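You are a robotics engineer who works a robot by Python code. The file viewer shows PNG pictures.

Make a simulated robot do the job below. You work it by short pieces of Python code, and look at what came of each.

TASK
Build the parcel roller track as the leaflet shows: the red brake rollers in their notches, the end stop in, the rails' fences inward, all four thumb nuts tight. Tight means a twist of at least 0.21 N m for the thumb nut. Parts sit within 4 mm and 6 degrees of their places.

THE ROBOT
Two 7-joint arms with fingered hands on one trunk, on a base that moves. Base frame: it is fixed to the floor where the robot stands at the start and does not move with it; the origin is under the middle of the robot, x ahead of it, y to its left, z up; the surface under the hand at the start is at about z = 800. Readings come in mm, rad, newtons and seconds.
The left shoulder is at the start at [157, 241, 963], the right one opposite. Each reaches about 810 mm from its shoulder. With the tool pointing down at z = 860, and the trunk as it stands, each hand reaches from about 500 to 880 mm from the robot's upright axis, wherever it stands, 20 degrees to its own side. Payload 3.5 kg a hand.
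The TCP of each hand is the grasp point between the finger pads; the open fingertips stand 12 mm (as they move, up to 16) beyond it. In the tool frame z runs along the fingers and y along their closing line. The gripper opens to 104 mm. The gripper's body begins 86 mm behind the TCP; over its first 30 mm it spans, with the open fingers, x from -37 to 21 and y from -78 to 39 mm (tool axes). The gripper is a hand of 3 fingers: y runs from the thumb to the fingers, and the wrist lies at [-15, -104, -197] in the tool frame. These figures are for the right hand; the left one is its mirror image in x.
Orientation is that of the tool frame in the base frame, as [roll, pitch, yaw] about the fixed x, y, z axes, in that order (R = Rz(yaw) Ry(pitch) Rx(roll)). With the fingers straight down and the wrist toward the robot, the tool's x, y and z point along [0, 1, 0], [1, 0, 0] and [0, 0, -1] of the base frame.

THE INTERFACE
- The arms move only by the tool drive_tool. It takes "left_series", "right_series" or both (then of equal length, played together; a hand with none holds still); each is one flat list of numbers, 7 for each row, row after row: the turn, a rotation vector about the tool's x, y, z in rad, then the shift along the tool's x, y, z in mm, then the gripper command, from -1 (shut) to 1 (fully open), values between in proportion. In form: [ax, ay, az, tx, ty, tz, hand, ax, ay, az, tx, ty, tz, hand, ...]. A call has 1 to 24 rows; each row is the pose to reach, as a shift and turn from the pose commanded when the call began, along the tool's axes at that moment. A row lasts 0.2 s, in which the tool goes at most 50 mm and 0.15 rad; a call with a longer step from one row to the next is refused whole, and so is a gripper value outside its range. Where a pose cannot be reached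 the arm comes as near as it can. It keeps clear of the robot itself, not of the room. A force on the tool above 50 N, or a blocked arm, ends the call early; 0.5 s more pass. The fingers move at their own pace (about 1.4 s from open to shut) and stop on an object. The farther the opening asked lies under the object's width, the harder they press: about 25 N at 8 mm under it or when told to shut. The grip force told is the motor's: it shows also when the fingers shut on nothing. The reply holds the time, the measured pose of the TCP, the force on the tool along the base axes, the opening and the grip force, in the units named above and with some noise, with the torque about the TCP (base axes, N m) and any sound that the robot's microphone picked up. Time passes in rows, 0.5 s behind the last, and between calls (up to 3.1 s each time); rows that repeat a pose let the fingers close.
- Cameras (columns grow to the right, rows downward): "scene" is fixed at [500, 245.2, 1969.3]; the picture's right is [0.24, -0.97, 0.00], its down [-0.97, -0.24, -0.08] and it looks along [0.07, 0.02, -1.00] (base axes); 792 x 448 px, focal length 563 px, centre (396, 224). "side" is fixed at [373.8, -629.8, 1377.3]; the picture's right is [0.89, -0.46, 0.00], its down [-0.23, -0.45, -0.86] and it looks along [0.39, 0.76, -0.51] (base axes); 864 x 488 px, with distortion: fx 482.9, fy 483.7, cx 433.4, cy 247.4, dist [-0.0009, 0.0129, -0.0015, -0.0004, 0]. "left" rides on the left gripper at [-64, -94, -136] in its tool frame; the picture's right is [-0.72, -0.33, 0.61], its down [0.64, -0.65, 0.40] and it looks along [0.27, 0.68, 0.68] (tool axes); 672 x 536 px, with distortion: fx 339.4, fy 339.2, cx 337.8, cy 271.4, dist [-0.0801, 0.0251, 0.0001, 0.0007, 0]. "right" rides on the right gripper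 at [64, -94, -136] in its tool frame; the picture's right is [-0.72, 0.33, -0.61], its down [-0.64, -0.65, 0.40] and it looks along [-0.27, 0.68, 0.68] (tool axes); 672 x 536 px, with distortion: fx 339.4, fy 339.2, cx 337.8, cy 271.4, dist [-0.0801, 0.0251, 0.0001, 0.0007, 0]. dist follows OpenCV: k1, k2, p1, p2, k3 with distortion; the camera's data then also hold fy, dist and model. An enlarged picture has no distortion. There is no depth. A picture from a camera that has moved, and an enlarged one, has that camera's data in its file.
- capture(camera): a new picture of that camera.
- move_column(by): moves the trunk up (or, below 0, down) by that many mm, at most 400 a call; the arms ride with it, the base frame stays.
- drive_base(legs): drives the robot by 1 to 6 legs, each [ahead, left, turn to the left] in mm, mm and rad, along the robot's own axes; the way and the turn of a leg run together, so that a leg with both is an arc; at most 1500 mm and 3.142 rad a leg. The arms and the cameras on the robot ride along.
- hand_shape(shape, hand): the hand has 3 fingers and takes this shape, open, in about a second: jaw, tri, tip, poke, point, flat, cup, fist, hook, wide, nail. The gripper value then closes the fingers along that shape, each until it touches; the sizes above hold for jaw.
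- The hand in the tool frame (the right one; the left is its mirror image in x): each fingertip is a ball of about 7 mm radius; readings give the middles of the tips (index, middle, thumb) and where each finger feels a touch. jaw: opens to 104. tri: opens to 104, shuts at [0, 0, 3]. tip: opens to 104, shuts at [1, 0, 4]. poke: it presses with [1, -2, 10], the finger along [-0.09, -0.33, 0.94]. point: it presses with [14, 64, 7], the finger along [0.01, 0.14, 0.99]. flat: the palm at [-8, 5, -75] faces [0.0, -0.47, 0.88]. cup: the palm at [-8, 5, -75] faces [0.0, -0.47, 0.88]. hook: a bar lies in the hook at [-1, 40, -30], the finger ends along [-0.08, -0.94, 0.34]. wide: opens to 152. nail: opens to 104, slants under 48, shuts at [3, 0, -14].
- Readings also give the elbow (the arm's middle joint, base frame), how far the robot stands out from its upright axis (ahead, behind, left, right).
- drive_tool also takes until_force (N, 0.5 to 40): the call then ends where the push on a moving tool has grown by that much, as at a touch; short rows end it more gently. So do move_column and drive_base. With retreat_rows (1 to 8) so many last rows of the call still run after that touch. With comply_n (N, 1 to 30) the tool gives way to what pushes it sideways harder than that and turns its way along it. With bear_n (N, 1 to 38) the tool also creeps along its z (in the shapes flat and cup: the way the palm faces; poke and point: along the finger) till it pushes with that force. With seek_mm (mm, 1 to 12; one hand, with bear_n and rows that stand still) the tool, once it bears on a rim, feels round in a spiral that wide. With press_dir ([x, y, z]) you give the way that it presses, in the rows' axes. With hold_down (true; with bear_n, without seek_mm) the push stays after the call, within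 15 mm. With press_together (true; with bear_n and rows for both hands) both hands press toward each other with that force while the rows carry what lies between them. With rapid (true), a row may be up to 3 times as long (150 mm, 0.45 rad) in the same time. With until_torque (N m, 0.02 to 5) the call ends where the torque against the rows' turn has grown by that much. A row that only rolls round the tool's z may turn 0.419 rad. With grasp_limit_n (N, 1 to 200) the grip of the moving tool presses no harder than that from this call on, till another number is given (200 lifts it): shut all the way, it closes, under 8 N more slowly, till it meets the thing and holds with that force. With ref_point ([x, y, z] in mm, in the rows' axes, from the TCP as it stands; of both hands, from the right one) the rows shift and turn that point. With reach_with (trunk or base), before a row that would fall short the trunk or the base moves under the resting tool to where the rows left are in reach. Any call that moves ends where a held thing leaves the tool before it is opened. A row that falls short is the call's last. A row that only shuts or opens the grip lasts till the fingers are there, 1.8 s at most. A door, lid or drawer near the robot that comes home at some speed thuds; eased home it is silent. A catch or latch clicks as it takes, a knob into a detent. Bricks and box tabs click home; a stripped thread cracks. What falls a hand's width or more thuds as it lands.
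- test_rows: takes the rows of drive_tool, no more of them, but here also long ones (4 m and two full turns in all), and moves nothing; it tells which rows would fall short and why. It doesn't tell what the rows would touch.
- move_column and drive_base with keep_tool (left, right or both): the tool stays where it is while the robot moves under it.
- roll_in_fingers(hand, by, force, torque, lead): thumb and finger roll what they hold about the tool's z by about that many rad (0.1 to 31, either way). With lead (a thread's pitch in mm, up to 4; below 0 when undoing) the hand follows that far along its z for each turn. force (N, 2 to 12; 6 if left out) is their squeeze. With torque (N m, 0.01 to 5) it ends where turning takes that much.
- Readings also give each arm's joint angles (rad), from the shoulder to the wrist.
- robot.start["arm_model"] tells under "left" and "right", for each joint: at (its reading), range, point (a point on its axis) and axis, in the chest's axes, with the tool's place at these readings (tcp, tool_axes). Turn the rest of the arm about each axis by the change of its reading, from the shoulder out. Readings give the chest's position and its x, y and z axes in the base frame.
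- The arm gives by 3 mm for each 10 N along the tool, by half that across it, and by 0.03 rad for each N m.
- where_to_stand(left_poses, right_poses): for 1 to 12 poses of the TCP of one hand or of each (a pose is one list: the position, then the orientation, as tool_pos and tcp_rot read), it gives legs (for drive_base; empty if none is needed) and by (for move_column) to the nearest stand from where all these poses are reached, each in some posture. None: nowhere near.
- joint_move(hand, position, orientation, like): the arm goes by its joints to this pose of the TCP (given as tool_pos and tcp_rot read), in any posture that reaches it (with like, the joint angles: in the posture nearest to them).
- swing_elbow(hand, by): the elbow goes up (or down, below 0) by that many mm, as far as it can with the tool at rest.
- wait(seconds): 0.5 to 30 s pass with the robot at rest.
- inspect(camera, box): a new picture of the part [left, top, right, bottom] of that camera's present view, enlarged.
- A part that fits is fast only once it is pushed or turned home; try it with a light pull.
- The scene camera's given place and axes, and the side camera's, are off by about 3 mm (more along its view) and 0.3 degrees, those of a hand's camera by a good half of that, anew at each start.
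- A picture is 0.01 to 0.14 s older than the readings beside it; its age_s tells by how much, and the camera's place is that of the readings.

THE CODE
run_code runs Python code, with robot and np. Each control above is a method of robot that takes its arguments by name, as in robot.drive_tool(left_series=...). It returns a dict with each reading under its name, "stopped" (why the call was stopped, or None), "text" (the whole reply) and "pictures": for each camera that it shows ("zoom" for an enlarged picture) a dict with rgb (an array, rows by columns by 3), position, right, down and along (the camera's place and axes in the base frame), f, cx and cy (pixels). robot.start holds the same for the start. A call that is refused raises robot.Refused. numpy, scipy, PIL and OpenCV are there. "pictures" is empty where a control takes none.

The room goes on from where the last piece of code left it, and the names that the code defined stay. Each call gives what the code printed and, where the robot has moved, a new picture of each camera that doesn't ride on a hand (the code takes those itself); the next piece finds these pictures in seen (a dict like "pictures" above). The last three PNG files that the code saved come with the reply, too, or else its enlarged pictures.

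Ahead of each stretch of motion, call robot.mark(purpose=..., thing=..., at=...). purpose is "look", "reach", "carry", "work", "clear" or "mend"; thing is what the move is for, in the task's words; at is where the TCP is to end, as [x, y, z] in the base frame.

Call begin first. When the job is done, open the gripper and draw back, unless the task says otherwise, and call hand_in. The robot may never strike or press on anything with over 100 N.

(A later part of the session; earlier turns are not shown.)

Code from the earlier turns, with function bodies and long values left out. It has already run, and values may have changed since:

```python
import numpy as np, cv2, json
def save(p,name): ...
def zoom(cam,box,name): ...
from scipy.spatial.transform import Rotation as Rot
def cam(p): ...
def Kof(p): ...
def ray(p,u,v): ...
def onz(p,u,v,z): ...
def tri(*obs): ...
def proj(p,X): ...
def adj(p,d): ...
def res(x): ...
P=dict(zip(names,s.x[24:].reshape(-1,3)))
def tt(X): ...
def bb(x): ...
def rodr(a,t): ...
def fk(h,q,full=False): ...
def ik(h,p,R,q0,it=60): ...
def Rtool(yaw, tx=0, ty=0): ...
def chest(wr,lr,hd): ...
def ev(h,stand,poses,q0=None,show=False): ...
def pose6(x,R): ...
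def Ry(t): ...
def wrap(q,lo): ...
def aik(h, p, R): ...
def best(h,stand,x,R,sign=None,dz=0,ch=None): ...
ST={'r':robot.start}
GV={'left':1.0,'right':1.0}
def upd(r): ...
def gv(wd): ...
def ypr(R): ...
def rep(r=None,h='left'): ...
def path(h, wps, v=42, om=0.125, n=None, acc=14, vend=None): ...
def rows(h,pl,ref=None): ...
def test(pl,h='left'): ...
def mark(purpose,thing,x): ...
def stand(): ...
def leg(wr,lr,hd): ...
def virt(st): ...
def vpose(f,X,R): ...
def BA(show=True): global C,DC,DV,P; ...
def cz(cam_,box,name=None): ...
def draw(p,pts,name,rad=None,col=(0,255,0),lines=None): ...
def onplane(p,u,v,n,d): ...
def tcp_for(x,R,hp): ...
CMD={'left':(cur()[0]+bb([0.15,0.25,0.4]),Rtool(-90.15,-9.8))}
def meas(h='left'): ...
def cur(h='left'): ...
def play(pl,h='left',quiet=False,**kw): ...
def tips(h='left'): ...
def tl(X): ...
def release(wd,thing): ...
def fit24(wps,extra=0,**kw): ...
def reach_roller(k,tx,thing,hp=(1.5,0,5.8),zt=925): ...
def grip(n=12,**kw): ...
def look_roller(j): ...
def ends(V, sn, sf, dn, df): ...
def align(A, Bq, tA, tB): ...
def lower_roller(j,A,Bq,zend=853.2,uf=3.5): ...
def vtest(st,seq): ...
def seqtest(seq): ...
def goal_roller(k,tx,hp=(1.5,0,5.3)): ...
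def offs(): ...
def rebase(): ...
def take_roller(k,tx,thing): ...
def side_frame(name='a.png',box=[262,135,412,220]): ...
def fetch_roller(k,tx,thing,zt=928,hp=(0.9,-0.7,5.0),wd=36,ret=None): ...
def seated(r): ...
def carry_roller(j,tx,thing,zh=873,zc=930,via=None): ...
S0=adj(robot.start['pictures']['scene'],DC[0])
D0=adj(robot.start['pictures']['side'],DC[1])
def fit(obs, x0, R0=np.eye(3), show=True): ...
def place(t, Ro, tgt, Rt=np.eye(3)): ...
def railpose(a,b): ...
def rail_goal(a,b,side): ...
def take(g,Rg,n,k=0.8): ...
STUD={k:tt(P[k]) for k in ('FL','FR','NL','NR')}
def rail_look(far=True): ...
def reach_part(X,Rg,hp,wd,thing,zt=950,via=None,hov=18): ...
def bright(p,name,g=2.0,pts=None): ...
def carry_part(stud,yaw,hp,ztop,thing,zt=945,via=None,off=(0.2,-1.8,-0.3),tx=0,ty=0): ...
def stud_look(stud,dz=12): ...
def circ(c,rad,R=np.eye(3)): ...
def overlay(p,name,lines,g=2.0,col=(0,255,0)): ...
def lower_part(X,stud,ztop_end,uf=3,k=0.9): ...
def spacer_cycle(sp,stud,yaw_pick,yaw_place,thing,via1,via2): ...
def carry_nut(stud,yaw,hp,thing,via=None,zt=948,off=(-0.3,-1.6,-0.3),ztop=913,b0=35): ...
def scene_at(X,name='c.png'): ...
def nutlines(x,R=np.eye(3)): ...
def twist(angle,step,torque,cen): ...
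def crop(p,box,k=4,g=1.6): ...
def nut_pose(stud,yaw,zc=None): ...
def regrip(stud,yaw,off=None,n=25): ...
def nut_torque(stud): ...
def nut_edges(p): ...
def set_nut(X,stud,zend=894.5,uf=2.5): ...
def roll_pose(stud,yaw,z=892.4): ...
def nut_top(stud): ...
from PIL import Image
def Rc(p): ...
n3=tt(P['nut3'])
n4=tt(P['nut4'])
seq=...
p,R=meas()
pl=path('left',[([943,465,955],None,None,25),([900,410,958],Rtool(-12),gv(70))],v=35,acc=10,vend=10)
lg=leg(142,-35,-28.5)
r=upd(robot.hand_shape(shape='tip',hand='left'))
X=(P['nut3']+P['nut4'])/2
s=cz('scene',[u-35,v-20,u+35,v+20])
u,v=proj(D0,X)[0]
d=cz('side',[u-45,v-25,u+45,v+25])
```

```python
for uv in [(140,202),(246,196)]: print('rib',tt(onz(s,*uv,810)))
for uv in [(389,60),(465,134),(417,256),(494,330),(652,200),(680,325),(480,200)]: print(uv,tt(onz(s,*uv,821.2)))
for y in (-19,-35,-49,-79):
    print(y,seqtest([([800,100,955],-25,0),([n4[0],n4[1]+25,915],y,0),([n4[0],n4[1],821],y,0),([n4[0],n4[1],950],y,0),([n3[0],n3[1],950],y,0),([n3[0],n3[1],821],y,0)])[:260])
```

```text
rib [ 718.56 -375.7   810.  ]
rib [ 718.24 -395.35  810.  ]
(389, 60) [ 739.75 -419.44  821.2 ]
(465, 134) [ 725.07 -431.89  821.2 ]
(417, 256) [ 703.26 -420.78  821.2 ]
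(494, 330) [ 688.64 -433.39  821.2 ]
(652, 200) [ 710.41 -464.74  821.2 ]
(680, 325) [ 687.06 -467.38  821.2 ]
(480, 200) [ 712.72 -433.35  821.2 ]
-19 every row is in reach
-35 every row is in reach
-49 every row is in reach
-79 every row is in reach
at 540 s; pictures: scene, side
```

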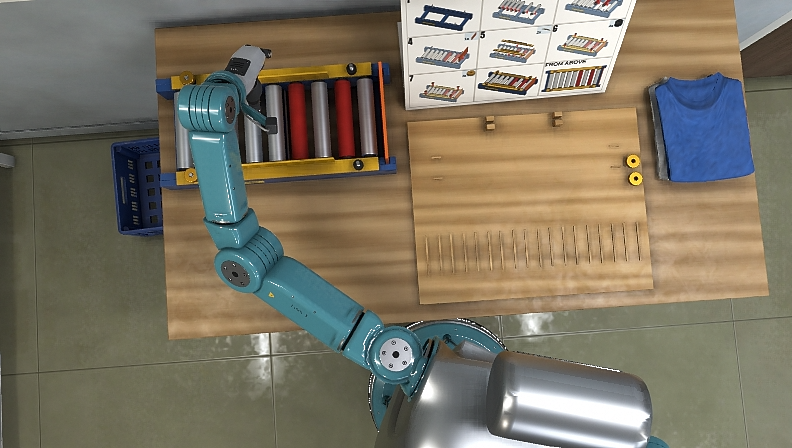

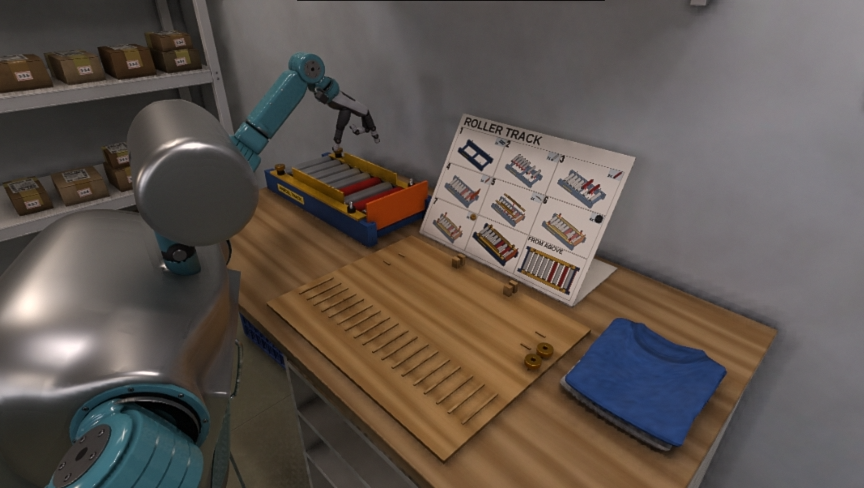

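```python
Rg=Rtool(-50);hpt=np.array([0,-0.6,0.3])
g=tcp_for([n4[0],n4[1],821.0],Rg,hpt)
wps=[([780,40,955],Rtool(-30),gv(60),120),(g+[0,30,95],Rg,gv(40),55),(g+[0,0,20],Rg)]
pl=fit24(wps,vend=7);t=robot.test_rows(left_series=rows('left',pl[:24]))['text'];print(len(pl),t[:200],g)
if t.startswith('every'):
    mark('reach','third thumb nut',g);r=play(pl)
    l=cz('left',[250,230,450,390]);bright(l,'a.png',1.8,[P['nut4'],P['nut3']])
    u,v=proj(D0,P['nut4']+[0,0,12])[0];d=cz('side',[u-45,v-25,u+45,v+25]);bright(d,'b.png',1.8,[P['nut3'],P['nut4']])
    print(proj(l,P['nut4']))
```

```text
24 every row is in reach
left fingertips at the last pose, as now bent (base frame): [[836.0, -220.0, 837.0], [789.0, -179.0, 886.0], [737.0, -157.0, 838.0]] [ 690.49 -420.18  821.3 ]
t 545.0 left pos [ 691.33 -418.86  839.7 ] yaw/tilt [-50.02  -0.03   0.17] F [-0.66 -0.73  0.6 ] M [0.01 0.01 0.03] w 39.3 gf 0.1 stop None
   q [1.881, 0.024, -1.211, 1.295, 0.915, -1.447, 0.805] elbow [648.51 -64.05 952.5 ] tips [[0.0, 26.6, 3.3], [9.3, -3.9, -47.1], [0.3, -28.0, 2.8]]
   ["left joints allow a turn about the tool's z of: [1.222, -1.047]"]
   meas-cmd [ 0.84  1.32 -1.6 ] [ 0.08 -0.15 -0.02]
[[418.57 387.04]]
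at 545 s; pictures: scene, side, a.png, b.png
```

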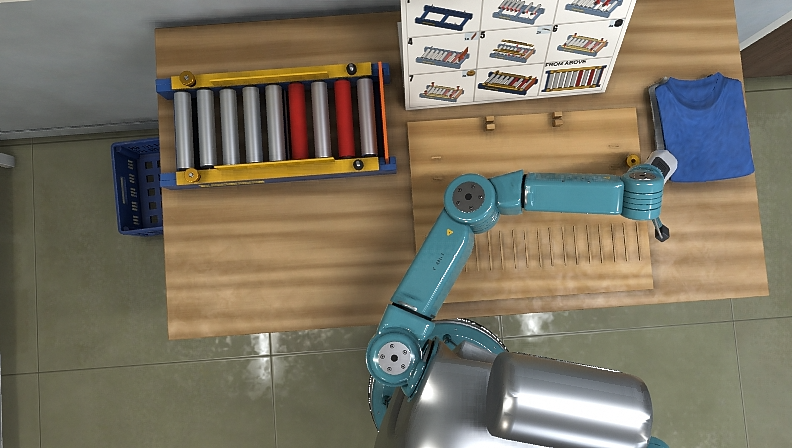

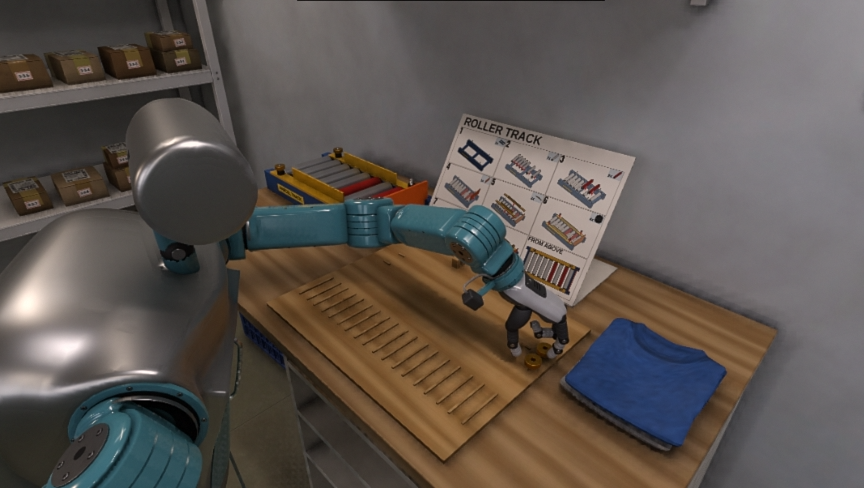

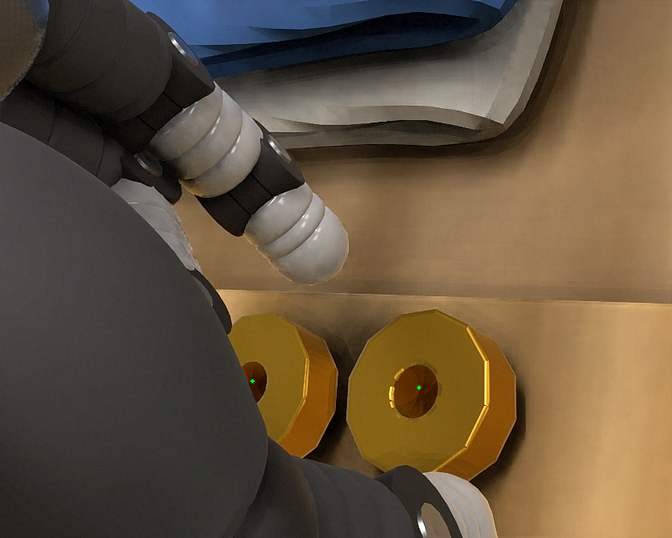

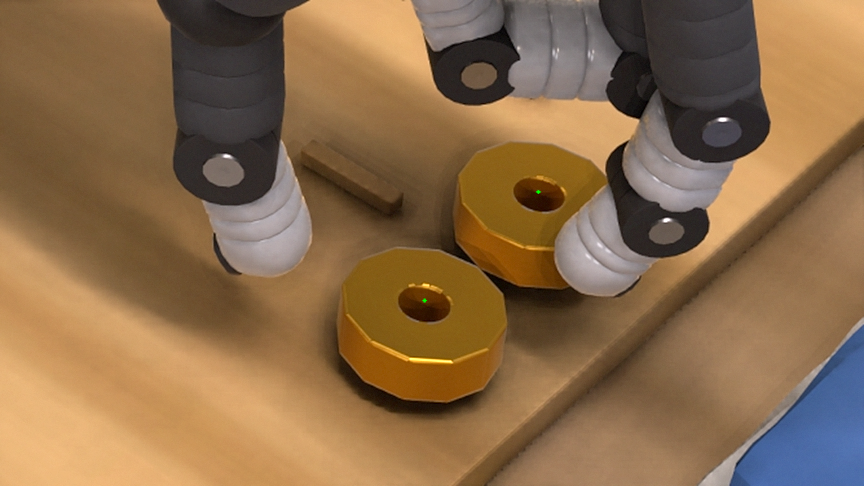

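```python
X,e=tri((d,425,303),(l,415,391));print(tt(X),e)
g=tcp_for([*tt(X)[:2],821.0],Rg,hpt)
r=take(g,Rg,11)
l=cz('left',[250,230,450,390]);bright(l,'a.png',1.8,[P['nut4'],P['nut3']])
u,v=proj(D0,P['nut4']+[0,0,6])[0];d=cz('side',[u-45,v-25,u+45,v+25]);bright(d,'b.png',1.8,[P['nut3'],P['nut4']])
```

```text
[ 691.61 -419.3   819.38] [0.24, 0.24]
t 547.5 left pos [ 692.62 -420.74  821.4 ] yaw/tilt [-50.02  -0.03   0.06] F [-0.6  -0.23 -0.8 ] M [ 0.03 -0.03 -0.02] w 22.4 gf 10.8 stop None
   q [1.847, 0.028, -1.227, 1.3, 0.888, -1.422, 0.813] elbow [648.89 -61.54 943.7 ] tips [[-1.2, 18.8, 4.0], [9.7, -5.0, -53.0], [0.5, -17.7, 3.7]]
   ['left_mean force: [-0.1, -0.01, 0.08]', 'left_touch: [[-1.6, 15.1, 3.7], -, [-0.2, -12.1, 3.1]]', 'right_mean force: [0.19, -0.12, -0.05]', "left joints allow a turn about the tool's z of: [1.222, -1.047]"]
   meas-cmd [ 1.29  0.07 -1.18] [ 0.08 -0.19 -0.04]
at 548 s; pictures: scene, side, a.png, b.png
```

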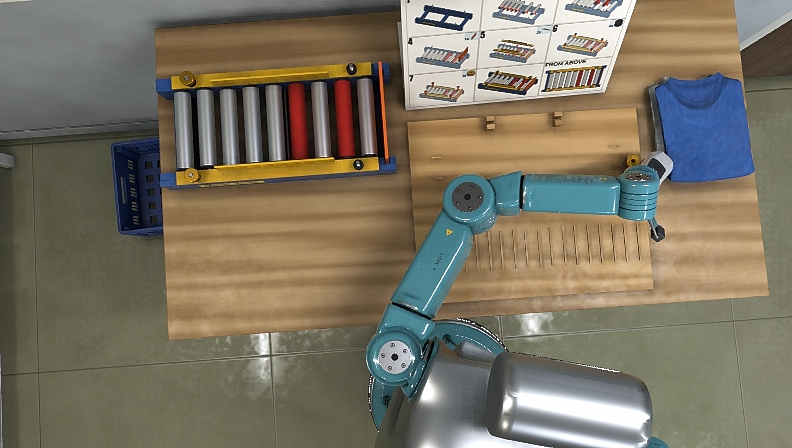

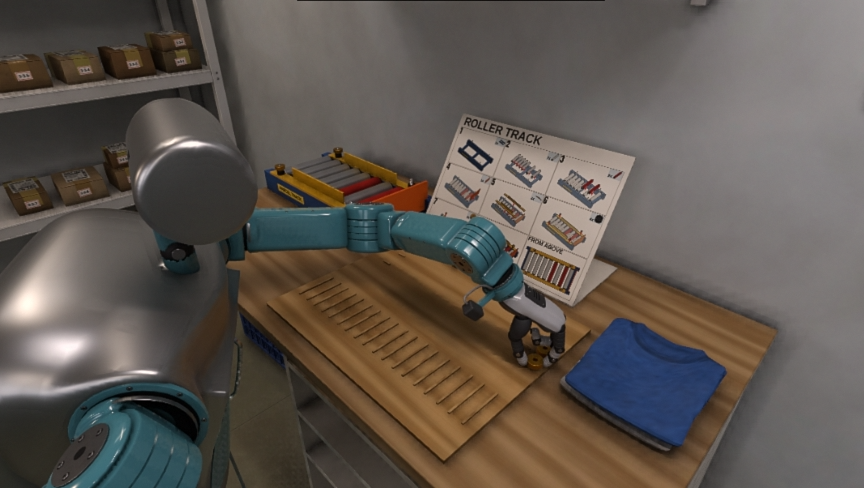

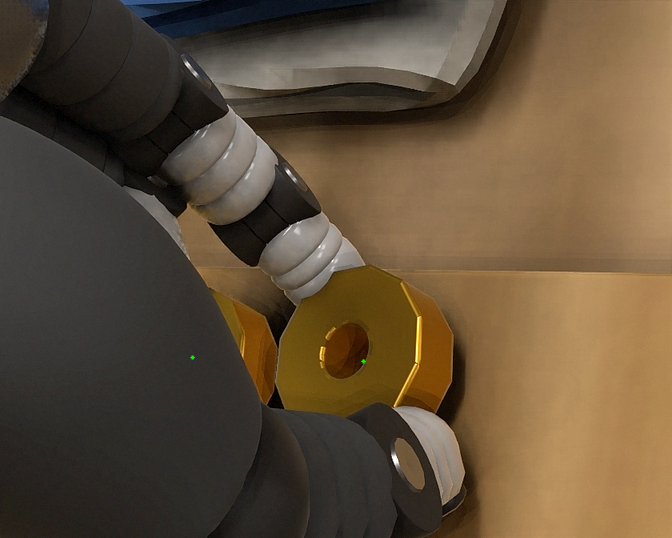

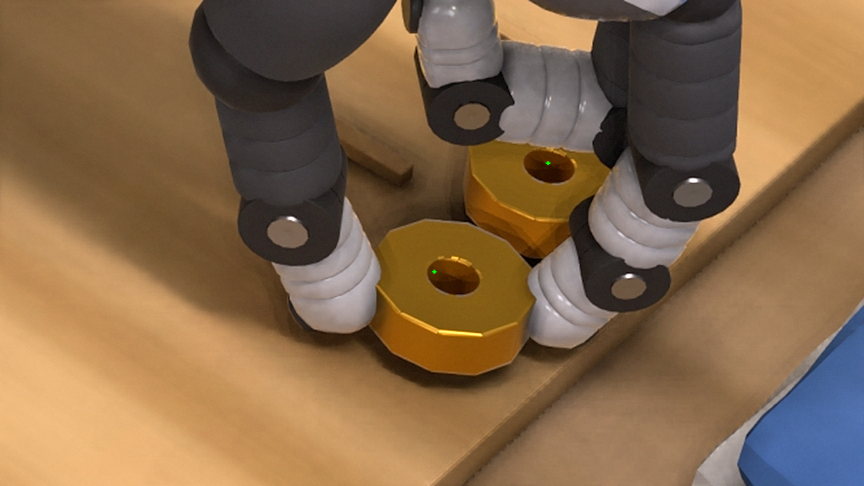

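```python
X,e=tri((d,455,276),(l,346,349));print(tt(X),e)
p,R=meas();print('in hand',R.T@(X-p))
def nutpts(C,a0,tilt=(0,0),rad=13.6,dz=0):
    Rt=Rot.from_rotvec(np.radians([tilt[0],tilt[1],0])).as_matrix()
    return np.array([bb(np.array(C)+Rt@[rad*np.cos(np.radians(a0+30*k)),rad*np.sin(np.radians(a0+30*k)),dz]) for k in range(12)])
pts=nutpts(tt(X),-5)
bright(l,'a.png',1.8,list(pts));bright(d,'b.png',1.8,list(pts))
a=Image.open('a.png').crop((250,240,480,440)).resize((920,800),Image.BICUBIC);a.save('a.png')
b=Image.open('b.png').crop((340,195,570,395)).resize((920,800),Image.BICUBIC);b.save('b.png')
```

```text
[ 694.64 -421.67  819.02] [0.67, 0.67]
in hand [0.95 2.01 2.39]
at 548 s; pictures: a.png, b.png
```

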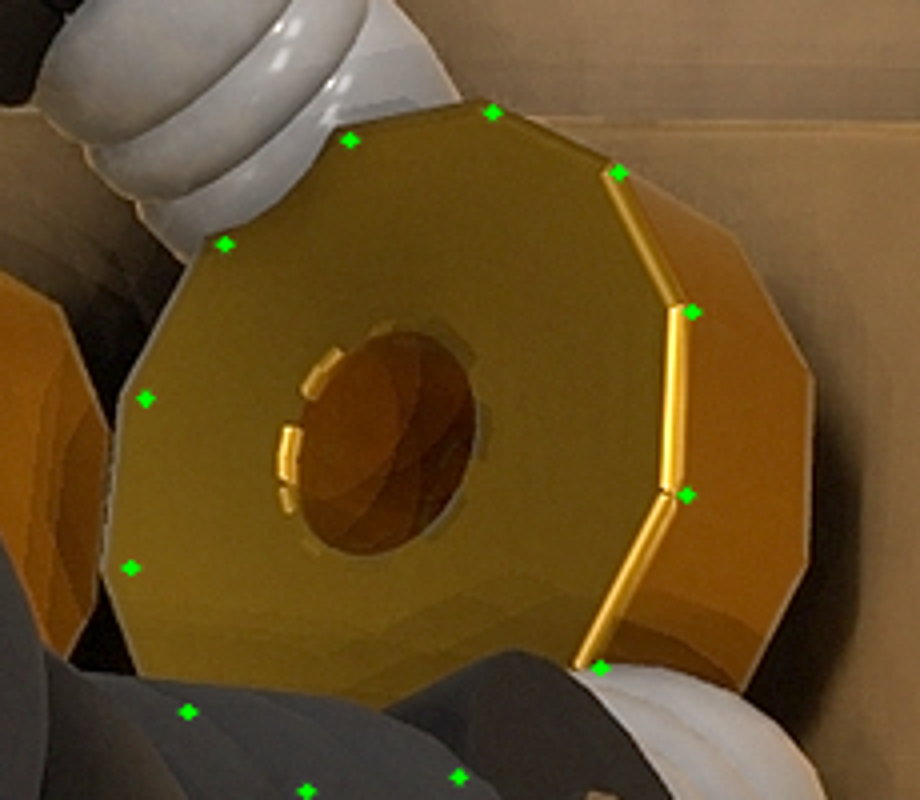

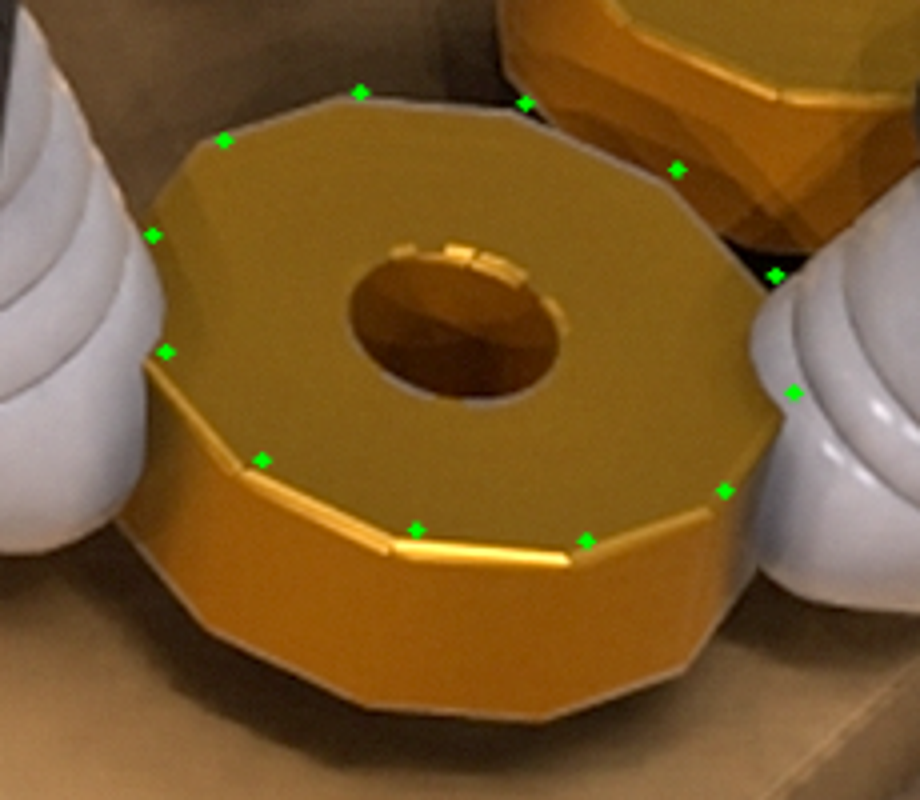

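```python
hpn=np.array([0.3,1.5,0.8])
print(seqtest([([n4[0],n4[1],950],-50,0),([810,90,950],-10,0),([943,142,950],-10,0),([943,142,891],-10,0),([943,142,891],25,0),([943,142,891],-50,0)]))
r=carry_nut('FR',-10,hpn,'third thumb nut',via=(800,95),off=(0,0.3,-0.3),b0=60)
d_,l_=stud_look('FR');s_=scene_at(P['FR']+[0,0,18])
```

```text
every row is in reach
t 552.7 left pos [942.85 143.92 913.  ] yaw/tilt [-10.09  -0.03   0.23] F [0.25 0.13 0.  ] M [-0.01  0.04 -0.01] w 22.0 gf 11.0 stop None
   q [1.913, 1.276, -0.988, 1.424, 1.204, -1.499, 0.375] elbow [628.74 291.25 975.2 ] tips [[0.5, 18.2, 3.9], [9.0, -2.8, -57.5], [0.5, -17.7, 3.7]]
   ['left_touch: [[0.2, 15.7, 3.5], -, [0.1, -11.7, 2.9]]', "left joints allow a turn about the tool's z of: [1.047, -1.92]"]
   meas-cmd [ 1.37  1.81 -1.1 ] [ 0.22 -0.07 -0.09]
stud px [439.55 309.94] [395.24 301.33]
at 553 s; pictures: scene, side, a.png, b.png, c.png
```

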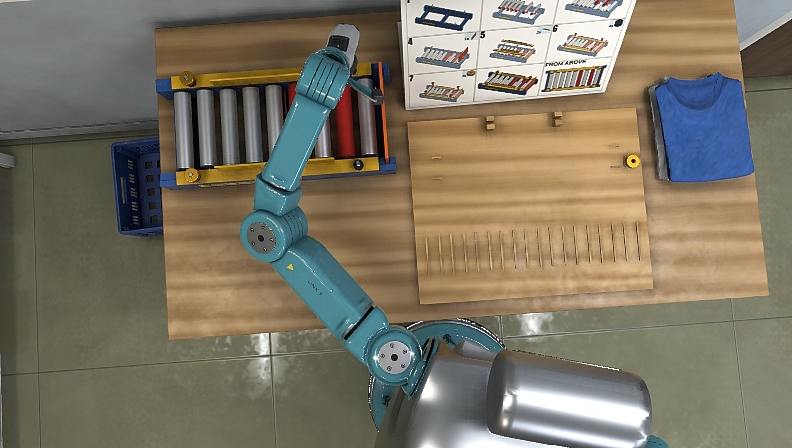

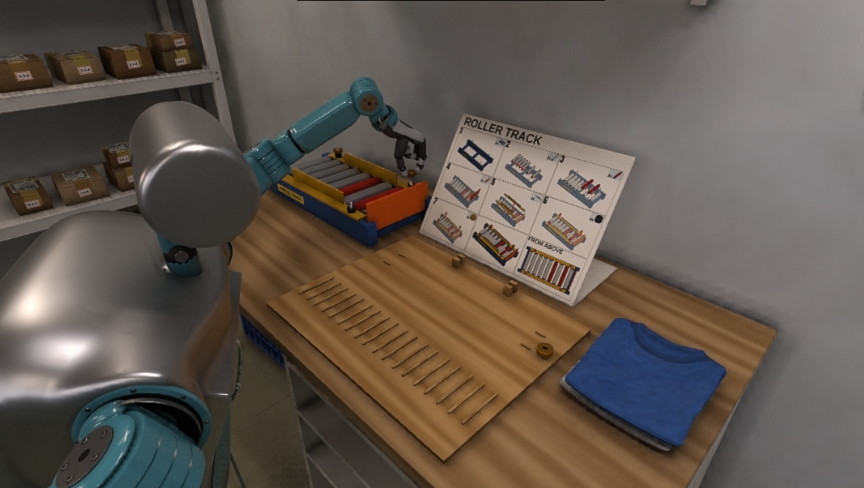

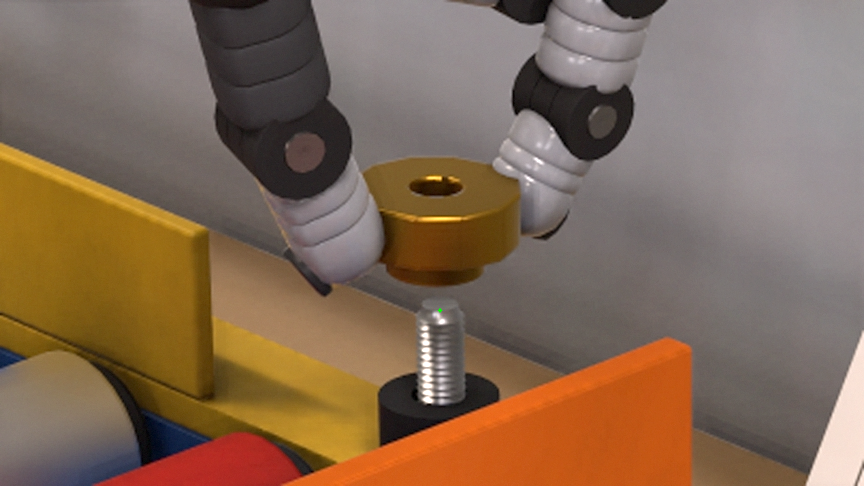

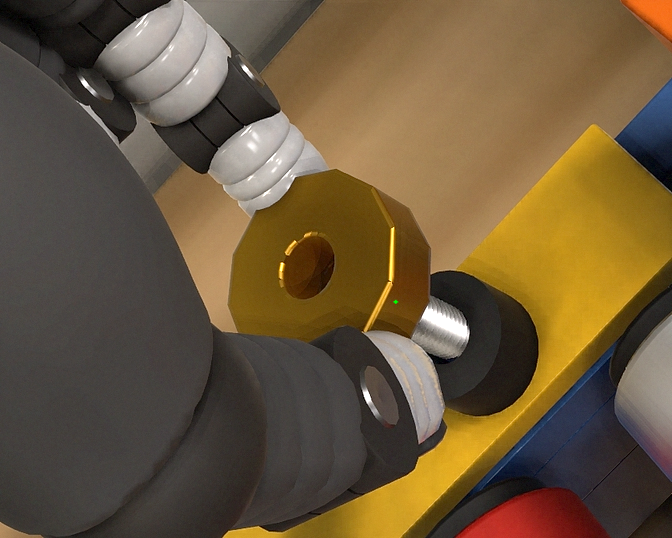

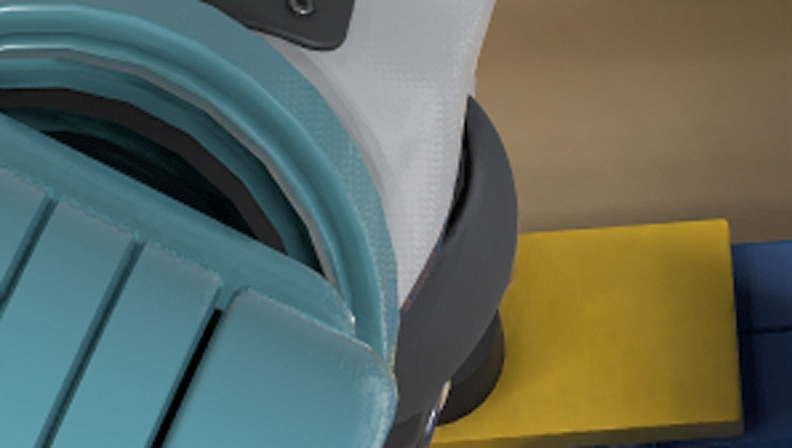

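```python
X,e=tri((d_,436,185.5),(l_,307,266));print(tt(X),e)
for z in (911.5,912.3,913): print(z,tt(onz(d_,436,185.5,z)),tt(onz(l_,307,266,z)))
# spacer top centre & stud tip
print('stud tip side',tt(onz(d_,439.5,304,893)), 'spacer top side',tt(onz(d_,439.5,397,877.4)))
ring=[bb([*(STUD['FR'][:2]+10*np.array([np.cos(a),np.sin(a)])),z]) for a in np.arange(0,6.28,0.3) for z in (877.4,865.4)]
bright(l_,'a.png',2.2,ring);bright(d_,'b.png',1.8,ring)
Image.open('a.png').crop((380,240,580,440)).resize((800,800),Image.BICUBIC).save('a.png')
p,R=meas();print('in hand',R.T@(X-p))
```

```text
[943.12 143.14 913.45] [0.25, 0.25]
911.5 [946.77 146.83 911.5 ] [944.35 143.87 911.5 ]
912.3 [945.43 145.35 912.3 ] [943.73 143.6  912.3 ]
913 [944.25 144.06 913.  ] [943.19 143.37 913.  ]
stud tip side [943.53 143.   893.  ] spacer top side [942.16 141.94 877.4 ]
in hand [-0.72  0.39 -0.46]
at 553 s; pictures: b.png, a.png
```

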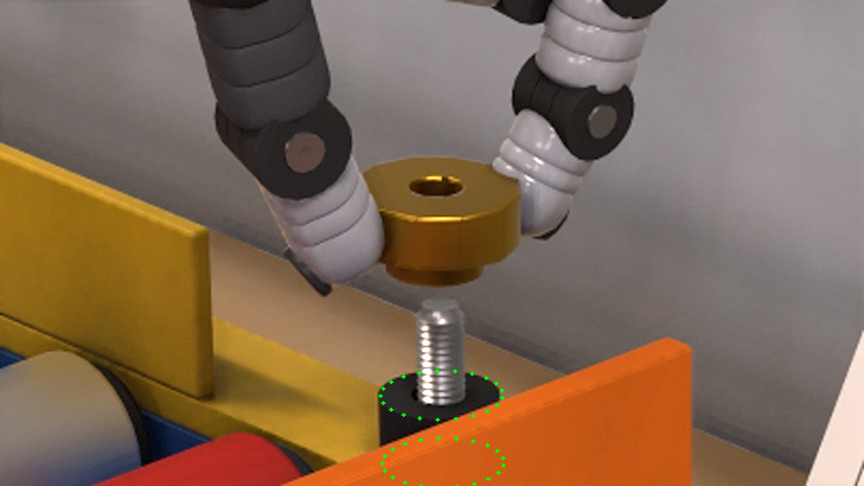

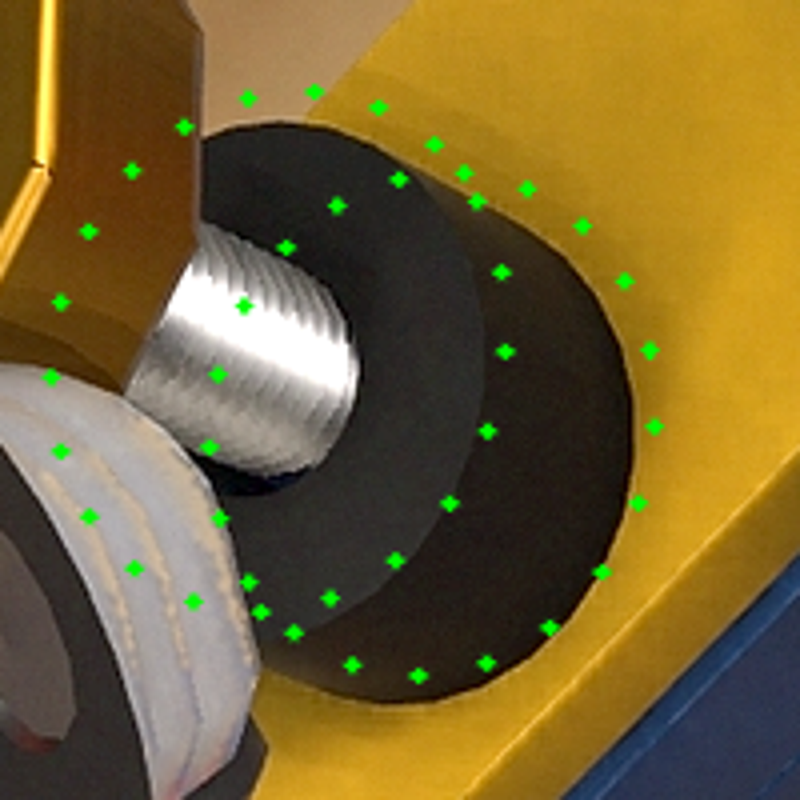

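```python
r=set_nut(bb([943.3,143.2,913.2]),'FR')
d_,l_=stud_look('FR',dz=4)
```

```text
t 554.5 left pos [941.61 141.69 906.9 ] yaw/tilt [-10.09  -0.03   0.23] F [-0.15 -0.79  0.9 ] M [ 0.01 -0.   -0.03] w 22.0 gf 10.9 stop stopped in row 6 (left hand): the force on the tool changed by as much as was asked; the commanded pose now lies on the row's line, as far along as the tool got
   q [1.892, 1.288, -0.988, 1.443, 1.208, -1.482, 0.389] elbow [626.11 293.88 972.1 ] tips [[0.5, 18.2, 3.9], [9.0, -2.8, -57.5], [0.5, -17.7, 3.7]]
   ['left_touch: [[-0.4, 15.4, 4.4], -, [0.0, -11.9, 2.5]]', "left joints allow a turn about the tool's z of: [1.222, -1.92]", "stopped in row 6 (left hand): the force on the tool changed by as much as was asked; the commanded pose now lies on the row's line, as far along as the tool got"]
stud px [439.55 262.64] [359.88 288.71]
at 554 s; pictures: scene, side, a.png, b.png
```

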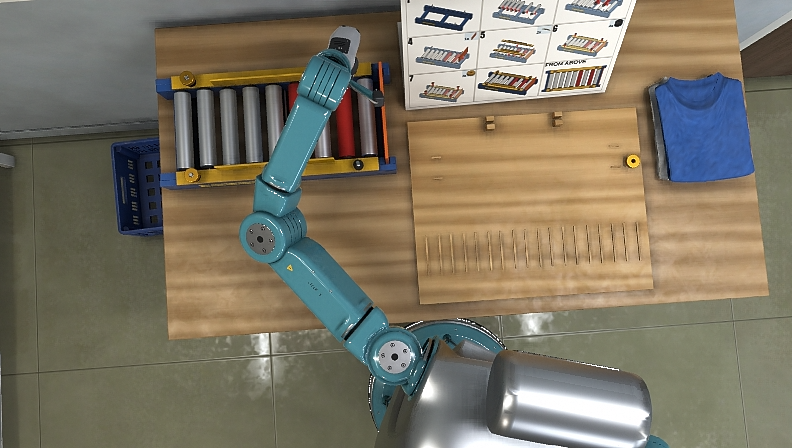

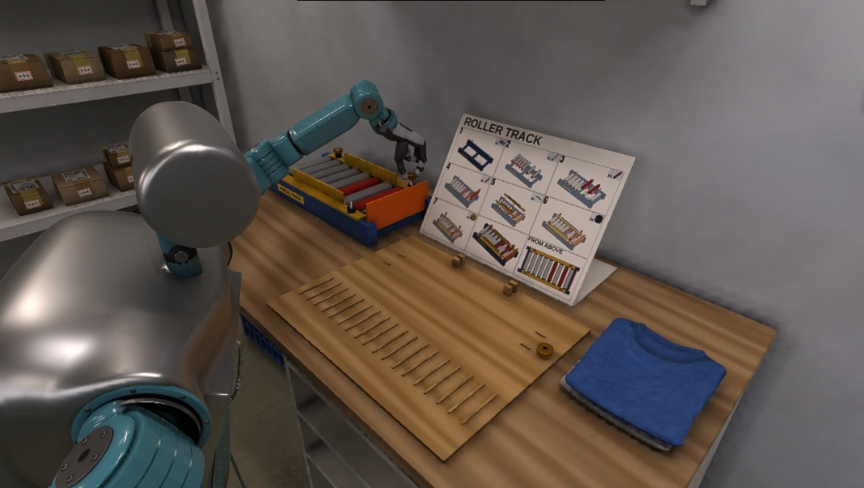

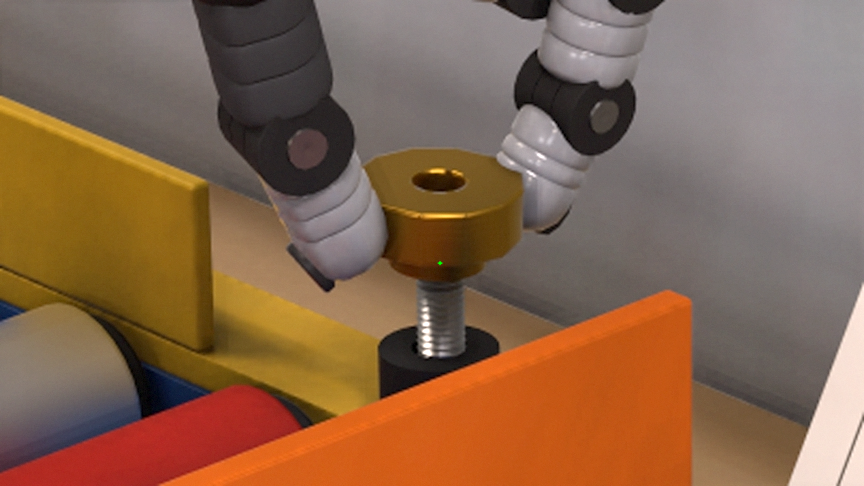

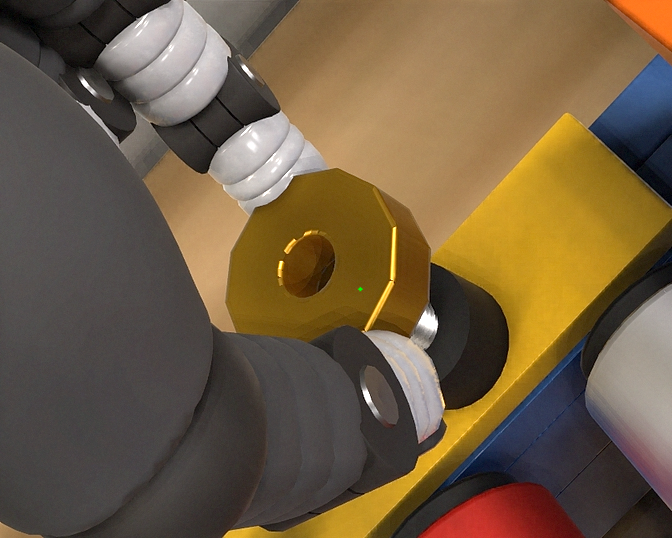

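```python
X,e=tri((d_,438.5,179.5),(l_,306,264));print(tt(X),e)
for z in (906.5,907,907.5): print(z,tt(onz(d_,438.5,179.5,z)),tt(onz(l_,306,264,z)))
p,R=meas();print('in hand',R.T@(X-p))
ring=[bb([*(STUD['FR'][:2]+10*np.array([np.cos(a),np.sin(a)])),z]) for a in np.arange(0,6.28,0.3) for z in (877.4,865.4)]
bright(l_,'a.png',2.2,ring)
Image.open('a.png').crop((340,230,540,430)).resize((800,800),Image.BICUBIC).save('a.png')
```

```text
[942.18 141.88 906.91] [0.37, 0.37]
906.5 [943.42 142.75 906.5 ] [942.08 142.13 906.5 ]
907 [942.59 141.84 907.  ] [941.7  141.97 907.  ]
907.5 [941.77 140.94 907.5 ] [941.31 141.8  907.5 ]
in hand [ 0.29  0.53 -0.01]
at 554 s; pictures: a.png
```

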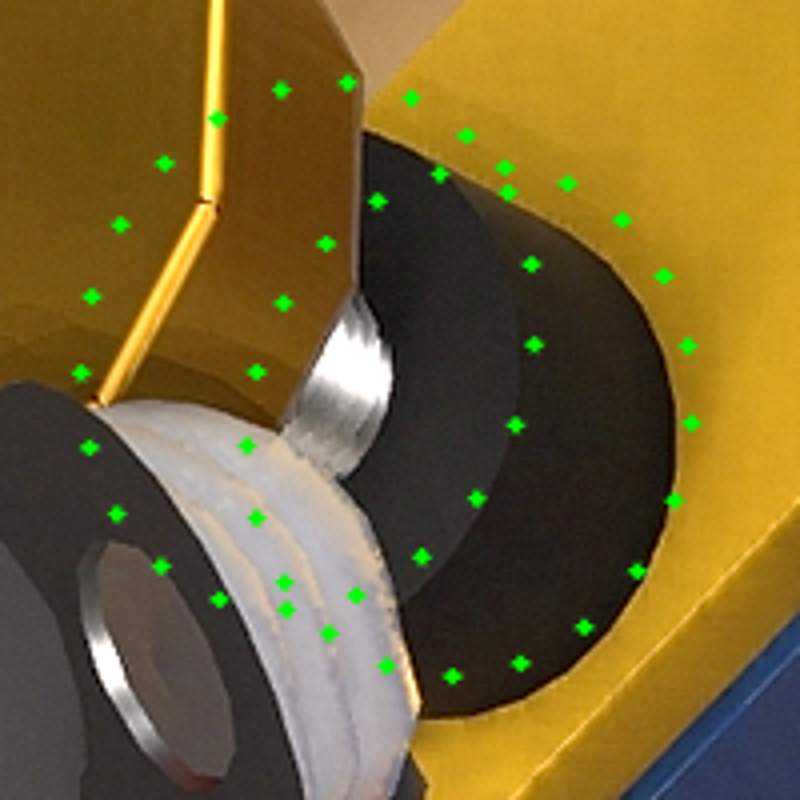

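```python
c=tt(cur()[0]);m=np.array([1.0,1.0,0]);R=cur()[1]
pl=[(bb(c+m*0.6+[0,0,0.3]),R,-1.0),(bb(c+m+[0,0,0.3]),R,-1.0),(bb(c+m+[0,0,0.0]),R,-1.0)]+[(bb(c+m+[0,0,-z]),R,-1.0) for z in (1,2.2,3.6,5.2,7,8.6,10,11,12,12.6)]
r=play(pl,until_force=2.5)
d_,l_=stud_look('FR',dz=4)
```

```text
t 556.3 left pos [943.04 144.49 904.  ] yaw/tilt [-10.09  -0.03   0.23] F [ 0.7  -0.75 -0.9 ] M [-0.01  0.03  0.  ] w 23.9 gf 11.1 stop stopped in row 7 (left hand): the force on the tool changed by as much as was asked; the commanded pose now lies on the row's line, as far along as the tool got
   q [1.887, 1.288, -0.988, 1.436, 1.208, -1.475, 0.384] elbow [623.67 297.08 968.7 ] tips [[0.3, 17.6, 2.7], [9.0, -2.8, -57.5], [1.3, -17.5, 3.1]]
   ['left_touch: [[0.4, 13.9, 3.3], -, [-0.4, -13.7, 2.5]]', "left joints allow a turn about the tool's z of: [1.222, -1.92]", "stopped in row 7 (left hand): the force on the tool changed by as much as was asked; the commanded pose now lies on the row's line, as far along as the tool got"]
stud px [439.55 262.64] [368.2  291.07]
at 556 s; pictures: scene, side, a.png, b.png
```

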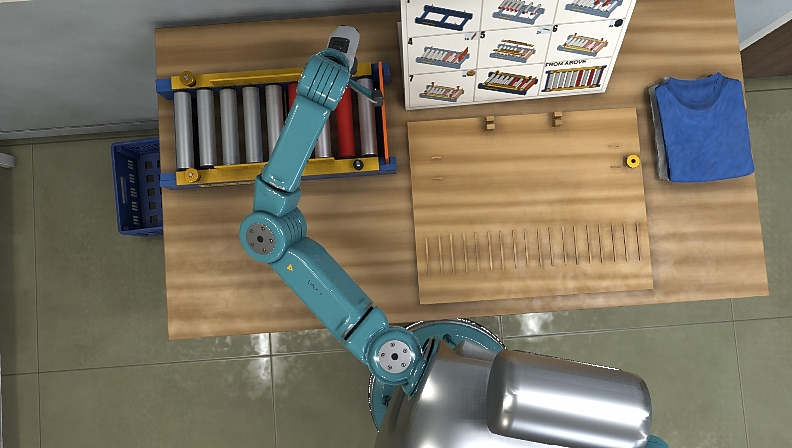

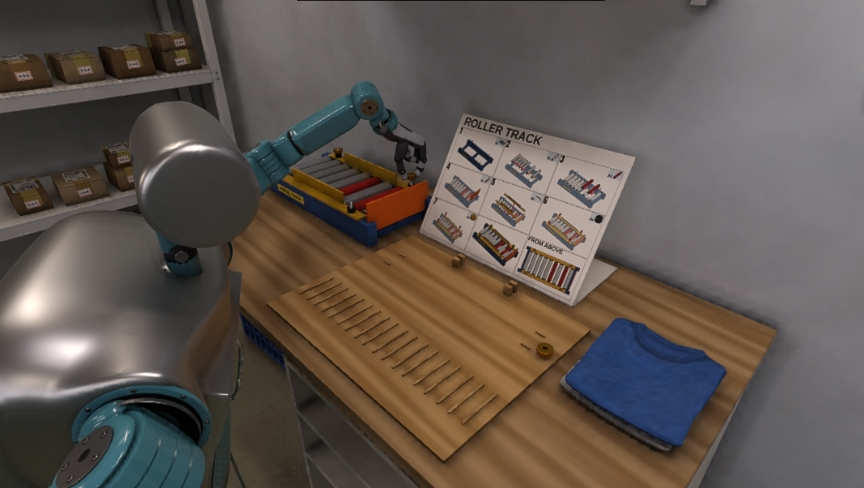

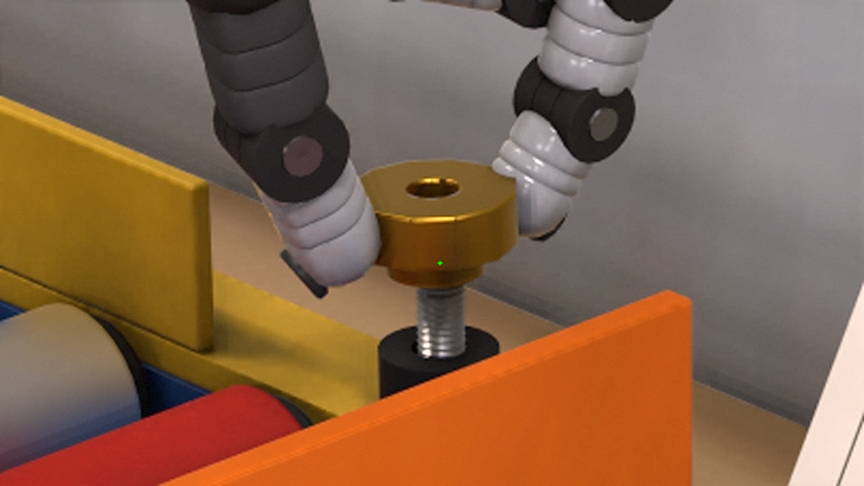

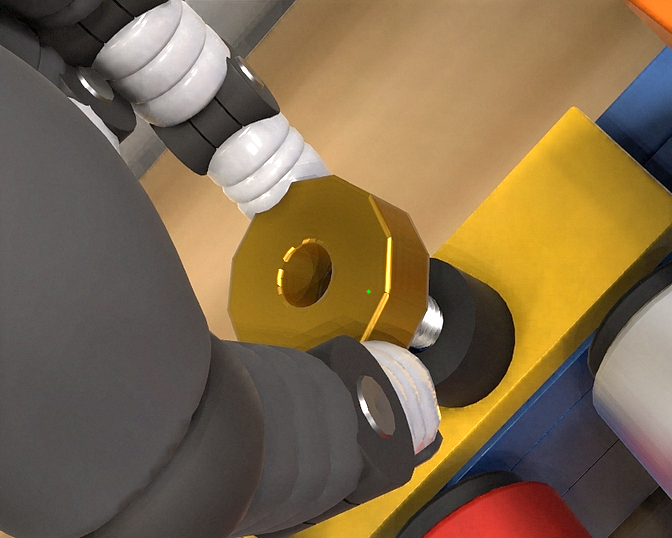

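```python
X,e=tri((d_,432.5,187),(l_,304,273));print(tt(X),e)
for z in (904.5,905,905.5): print(z,tt(onz(d_,432.5,187,z)),tt(onz(l_,304,273,z)))
p,R=meas();print('in hand',R.T@(X-p))
pts=nutpts(tt(X),-10+15)
bright(l_,'a.png',2.2,list(pts));bright(d_,'b.png',1.8,list(pts))
Image.open('a.png').crop((210,160,460,380)).resize((1000,880),Image.BICUBIC).save('a.png')
Image.open('b.png').crop((330,140,550,370)).resize((880,920),Image.BICUBIC).save('b.png')
```

```text
[943.87 144.55 904.62] [0.13, 0.13]
904.5 [943.88 144.73 904.5 ] [944.11 144.55 904.5 ]
905 [943.05 143.82 905.  ] [943.72 144.38 905.  ]
905.5 [942.22 142.91 905.5 ] [943.34 144.21 905.5 ]
in hand [ 0.2   0.81 -0.62]
at 556 s; pictures: a.png, b.png
```

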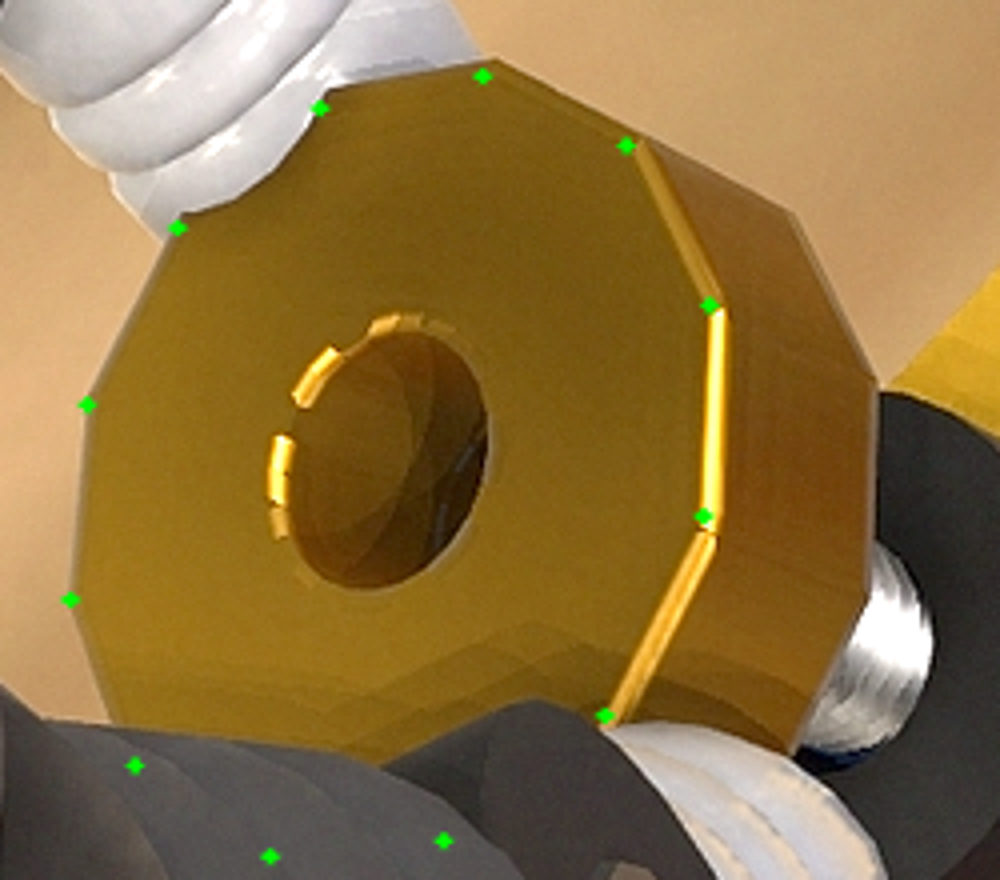

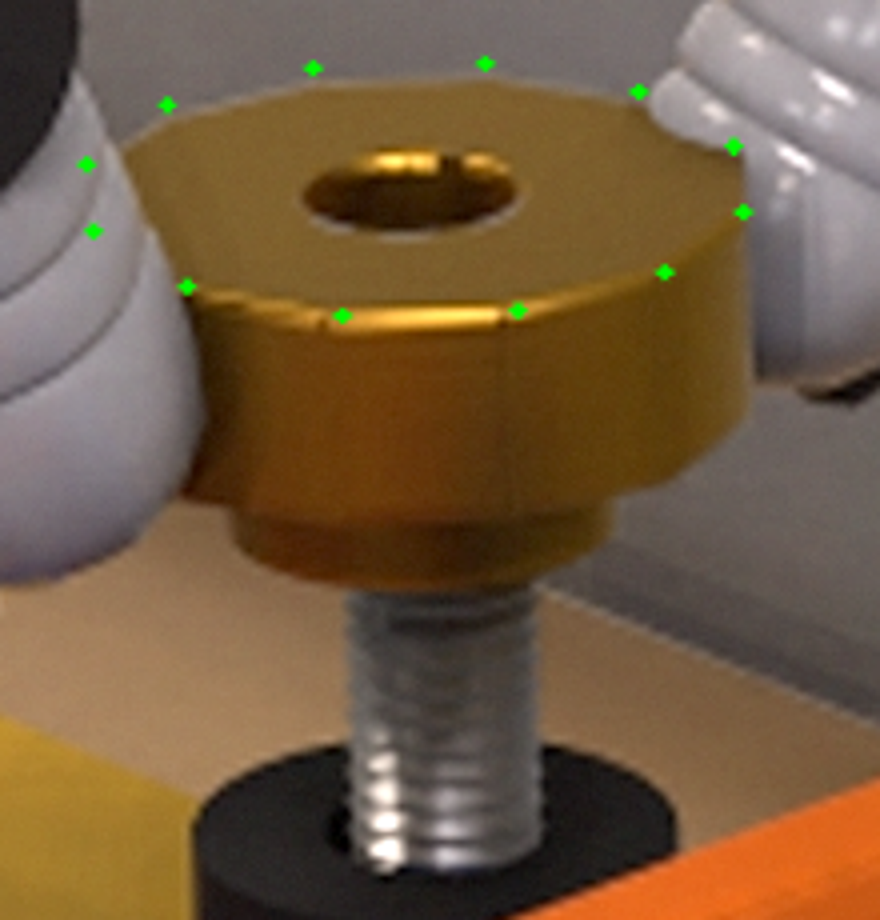

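```python
c=tt(cur()[0]);m=np.array([-0.3,-0.6,0]);R=cur()[1]
pl=[(bb(c+m+[0,0,0.1]),R,-1.0)]+[(bb(c+m+[0,0,-z]),R,-1.0) for z in (0.5,1.3,2.4,3.6,5,6.4,7.6,8.6,9.4,10)]
r=play(pl,until_force=3.5)
d_,l_=stud_look('FR',dz=4)
```

```text
t 559.1 left pos [942.5  144.77 895.2 ] yaw/tilt [-10.09  -0.03   0.23] F [ 0.62  0.96 -1.4 ] M [-0.02 -0.02  0.02] w 24.1 gf 11.2 stop stopped in row 11 (left hand): the force on the tool changed by as much as was asked; the commanded pose now lies on the row's line, as far along as the tool got
   q [1.862, 1.3, -0.99, 1.45, 1.211, -1.452, 0.393] elbow [620.87 295.87 967.8 ] tips [[-1.3, 18.3, 4.8], [9.0, -2.8, -57.5], [-1.1, -17.8, 3.3]]
   ['left_touch: [[-0.9, 15.1, 4.5], -, [-1.0, -11.4, 3.0]]', "left joints allow a turn about the tool's z of: [1.222, -1.92]", "stopped in row 11 (left hand): the force on the tool changed by as much as was asked; the commanded pose now lies on the row's line, as far along as the tool got"]
stud px [439.55 262.64] [329.51 268.11]
at 559 s; pictures: scene, side, a.png, b.png
```

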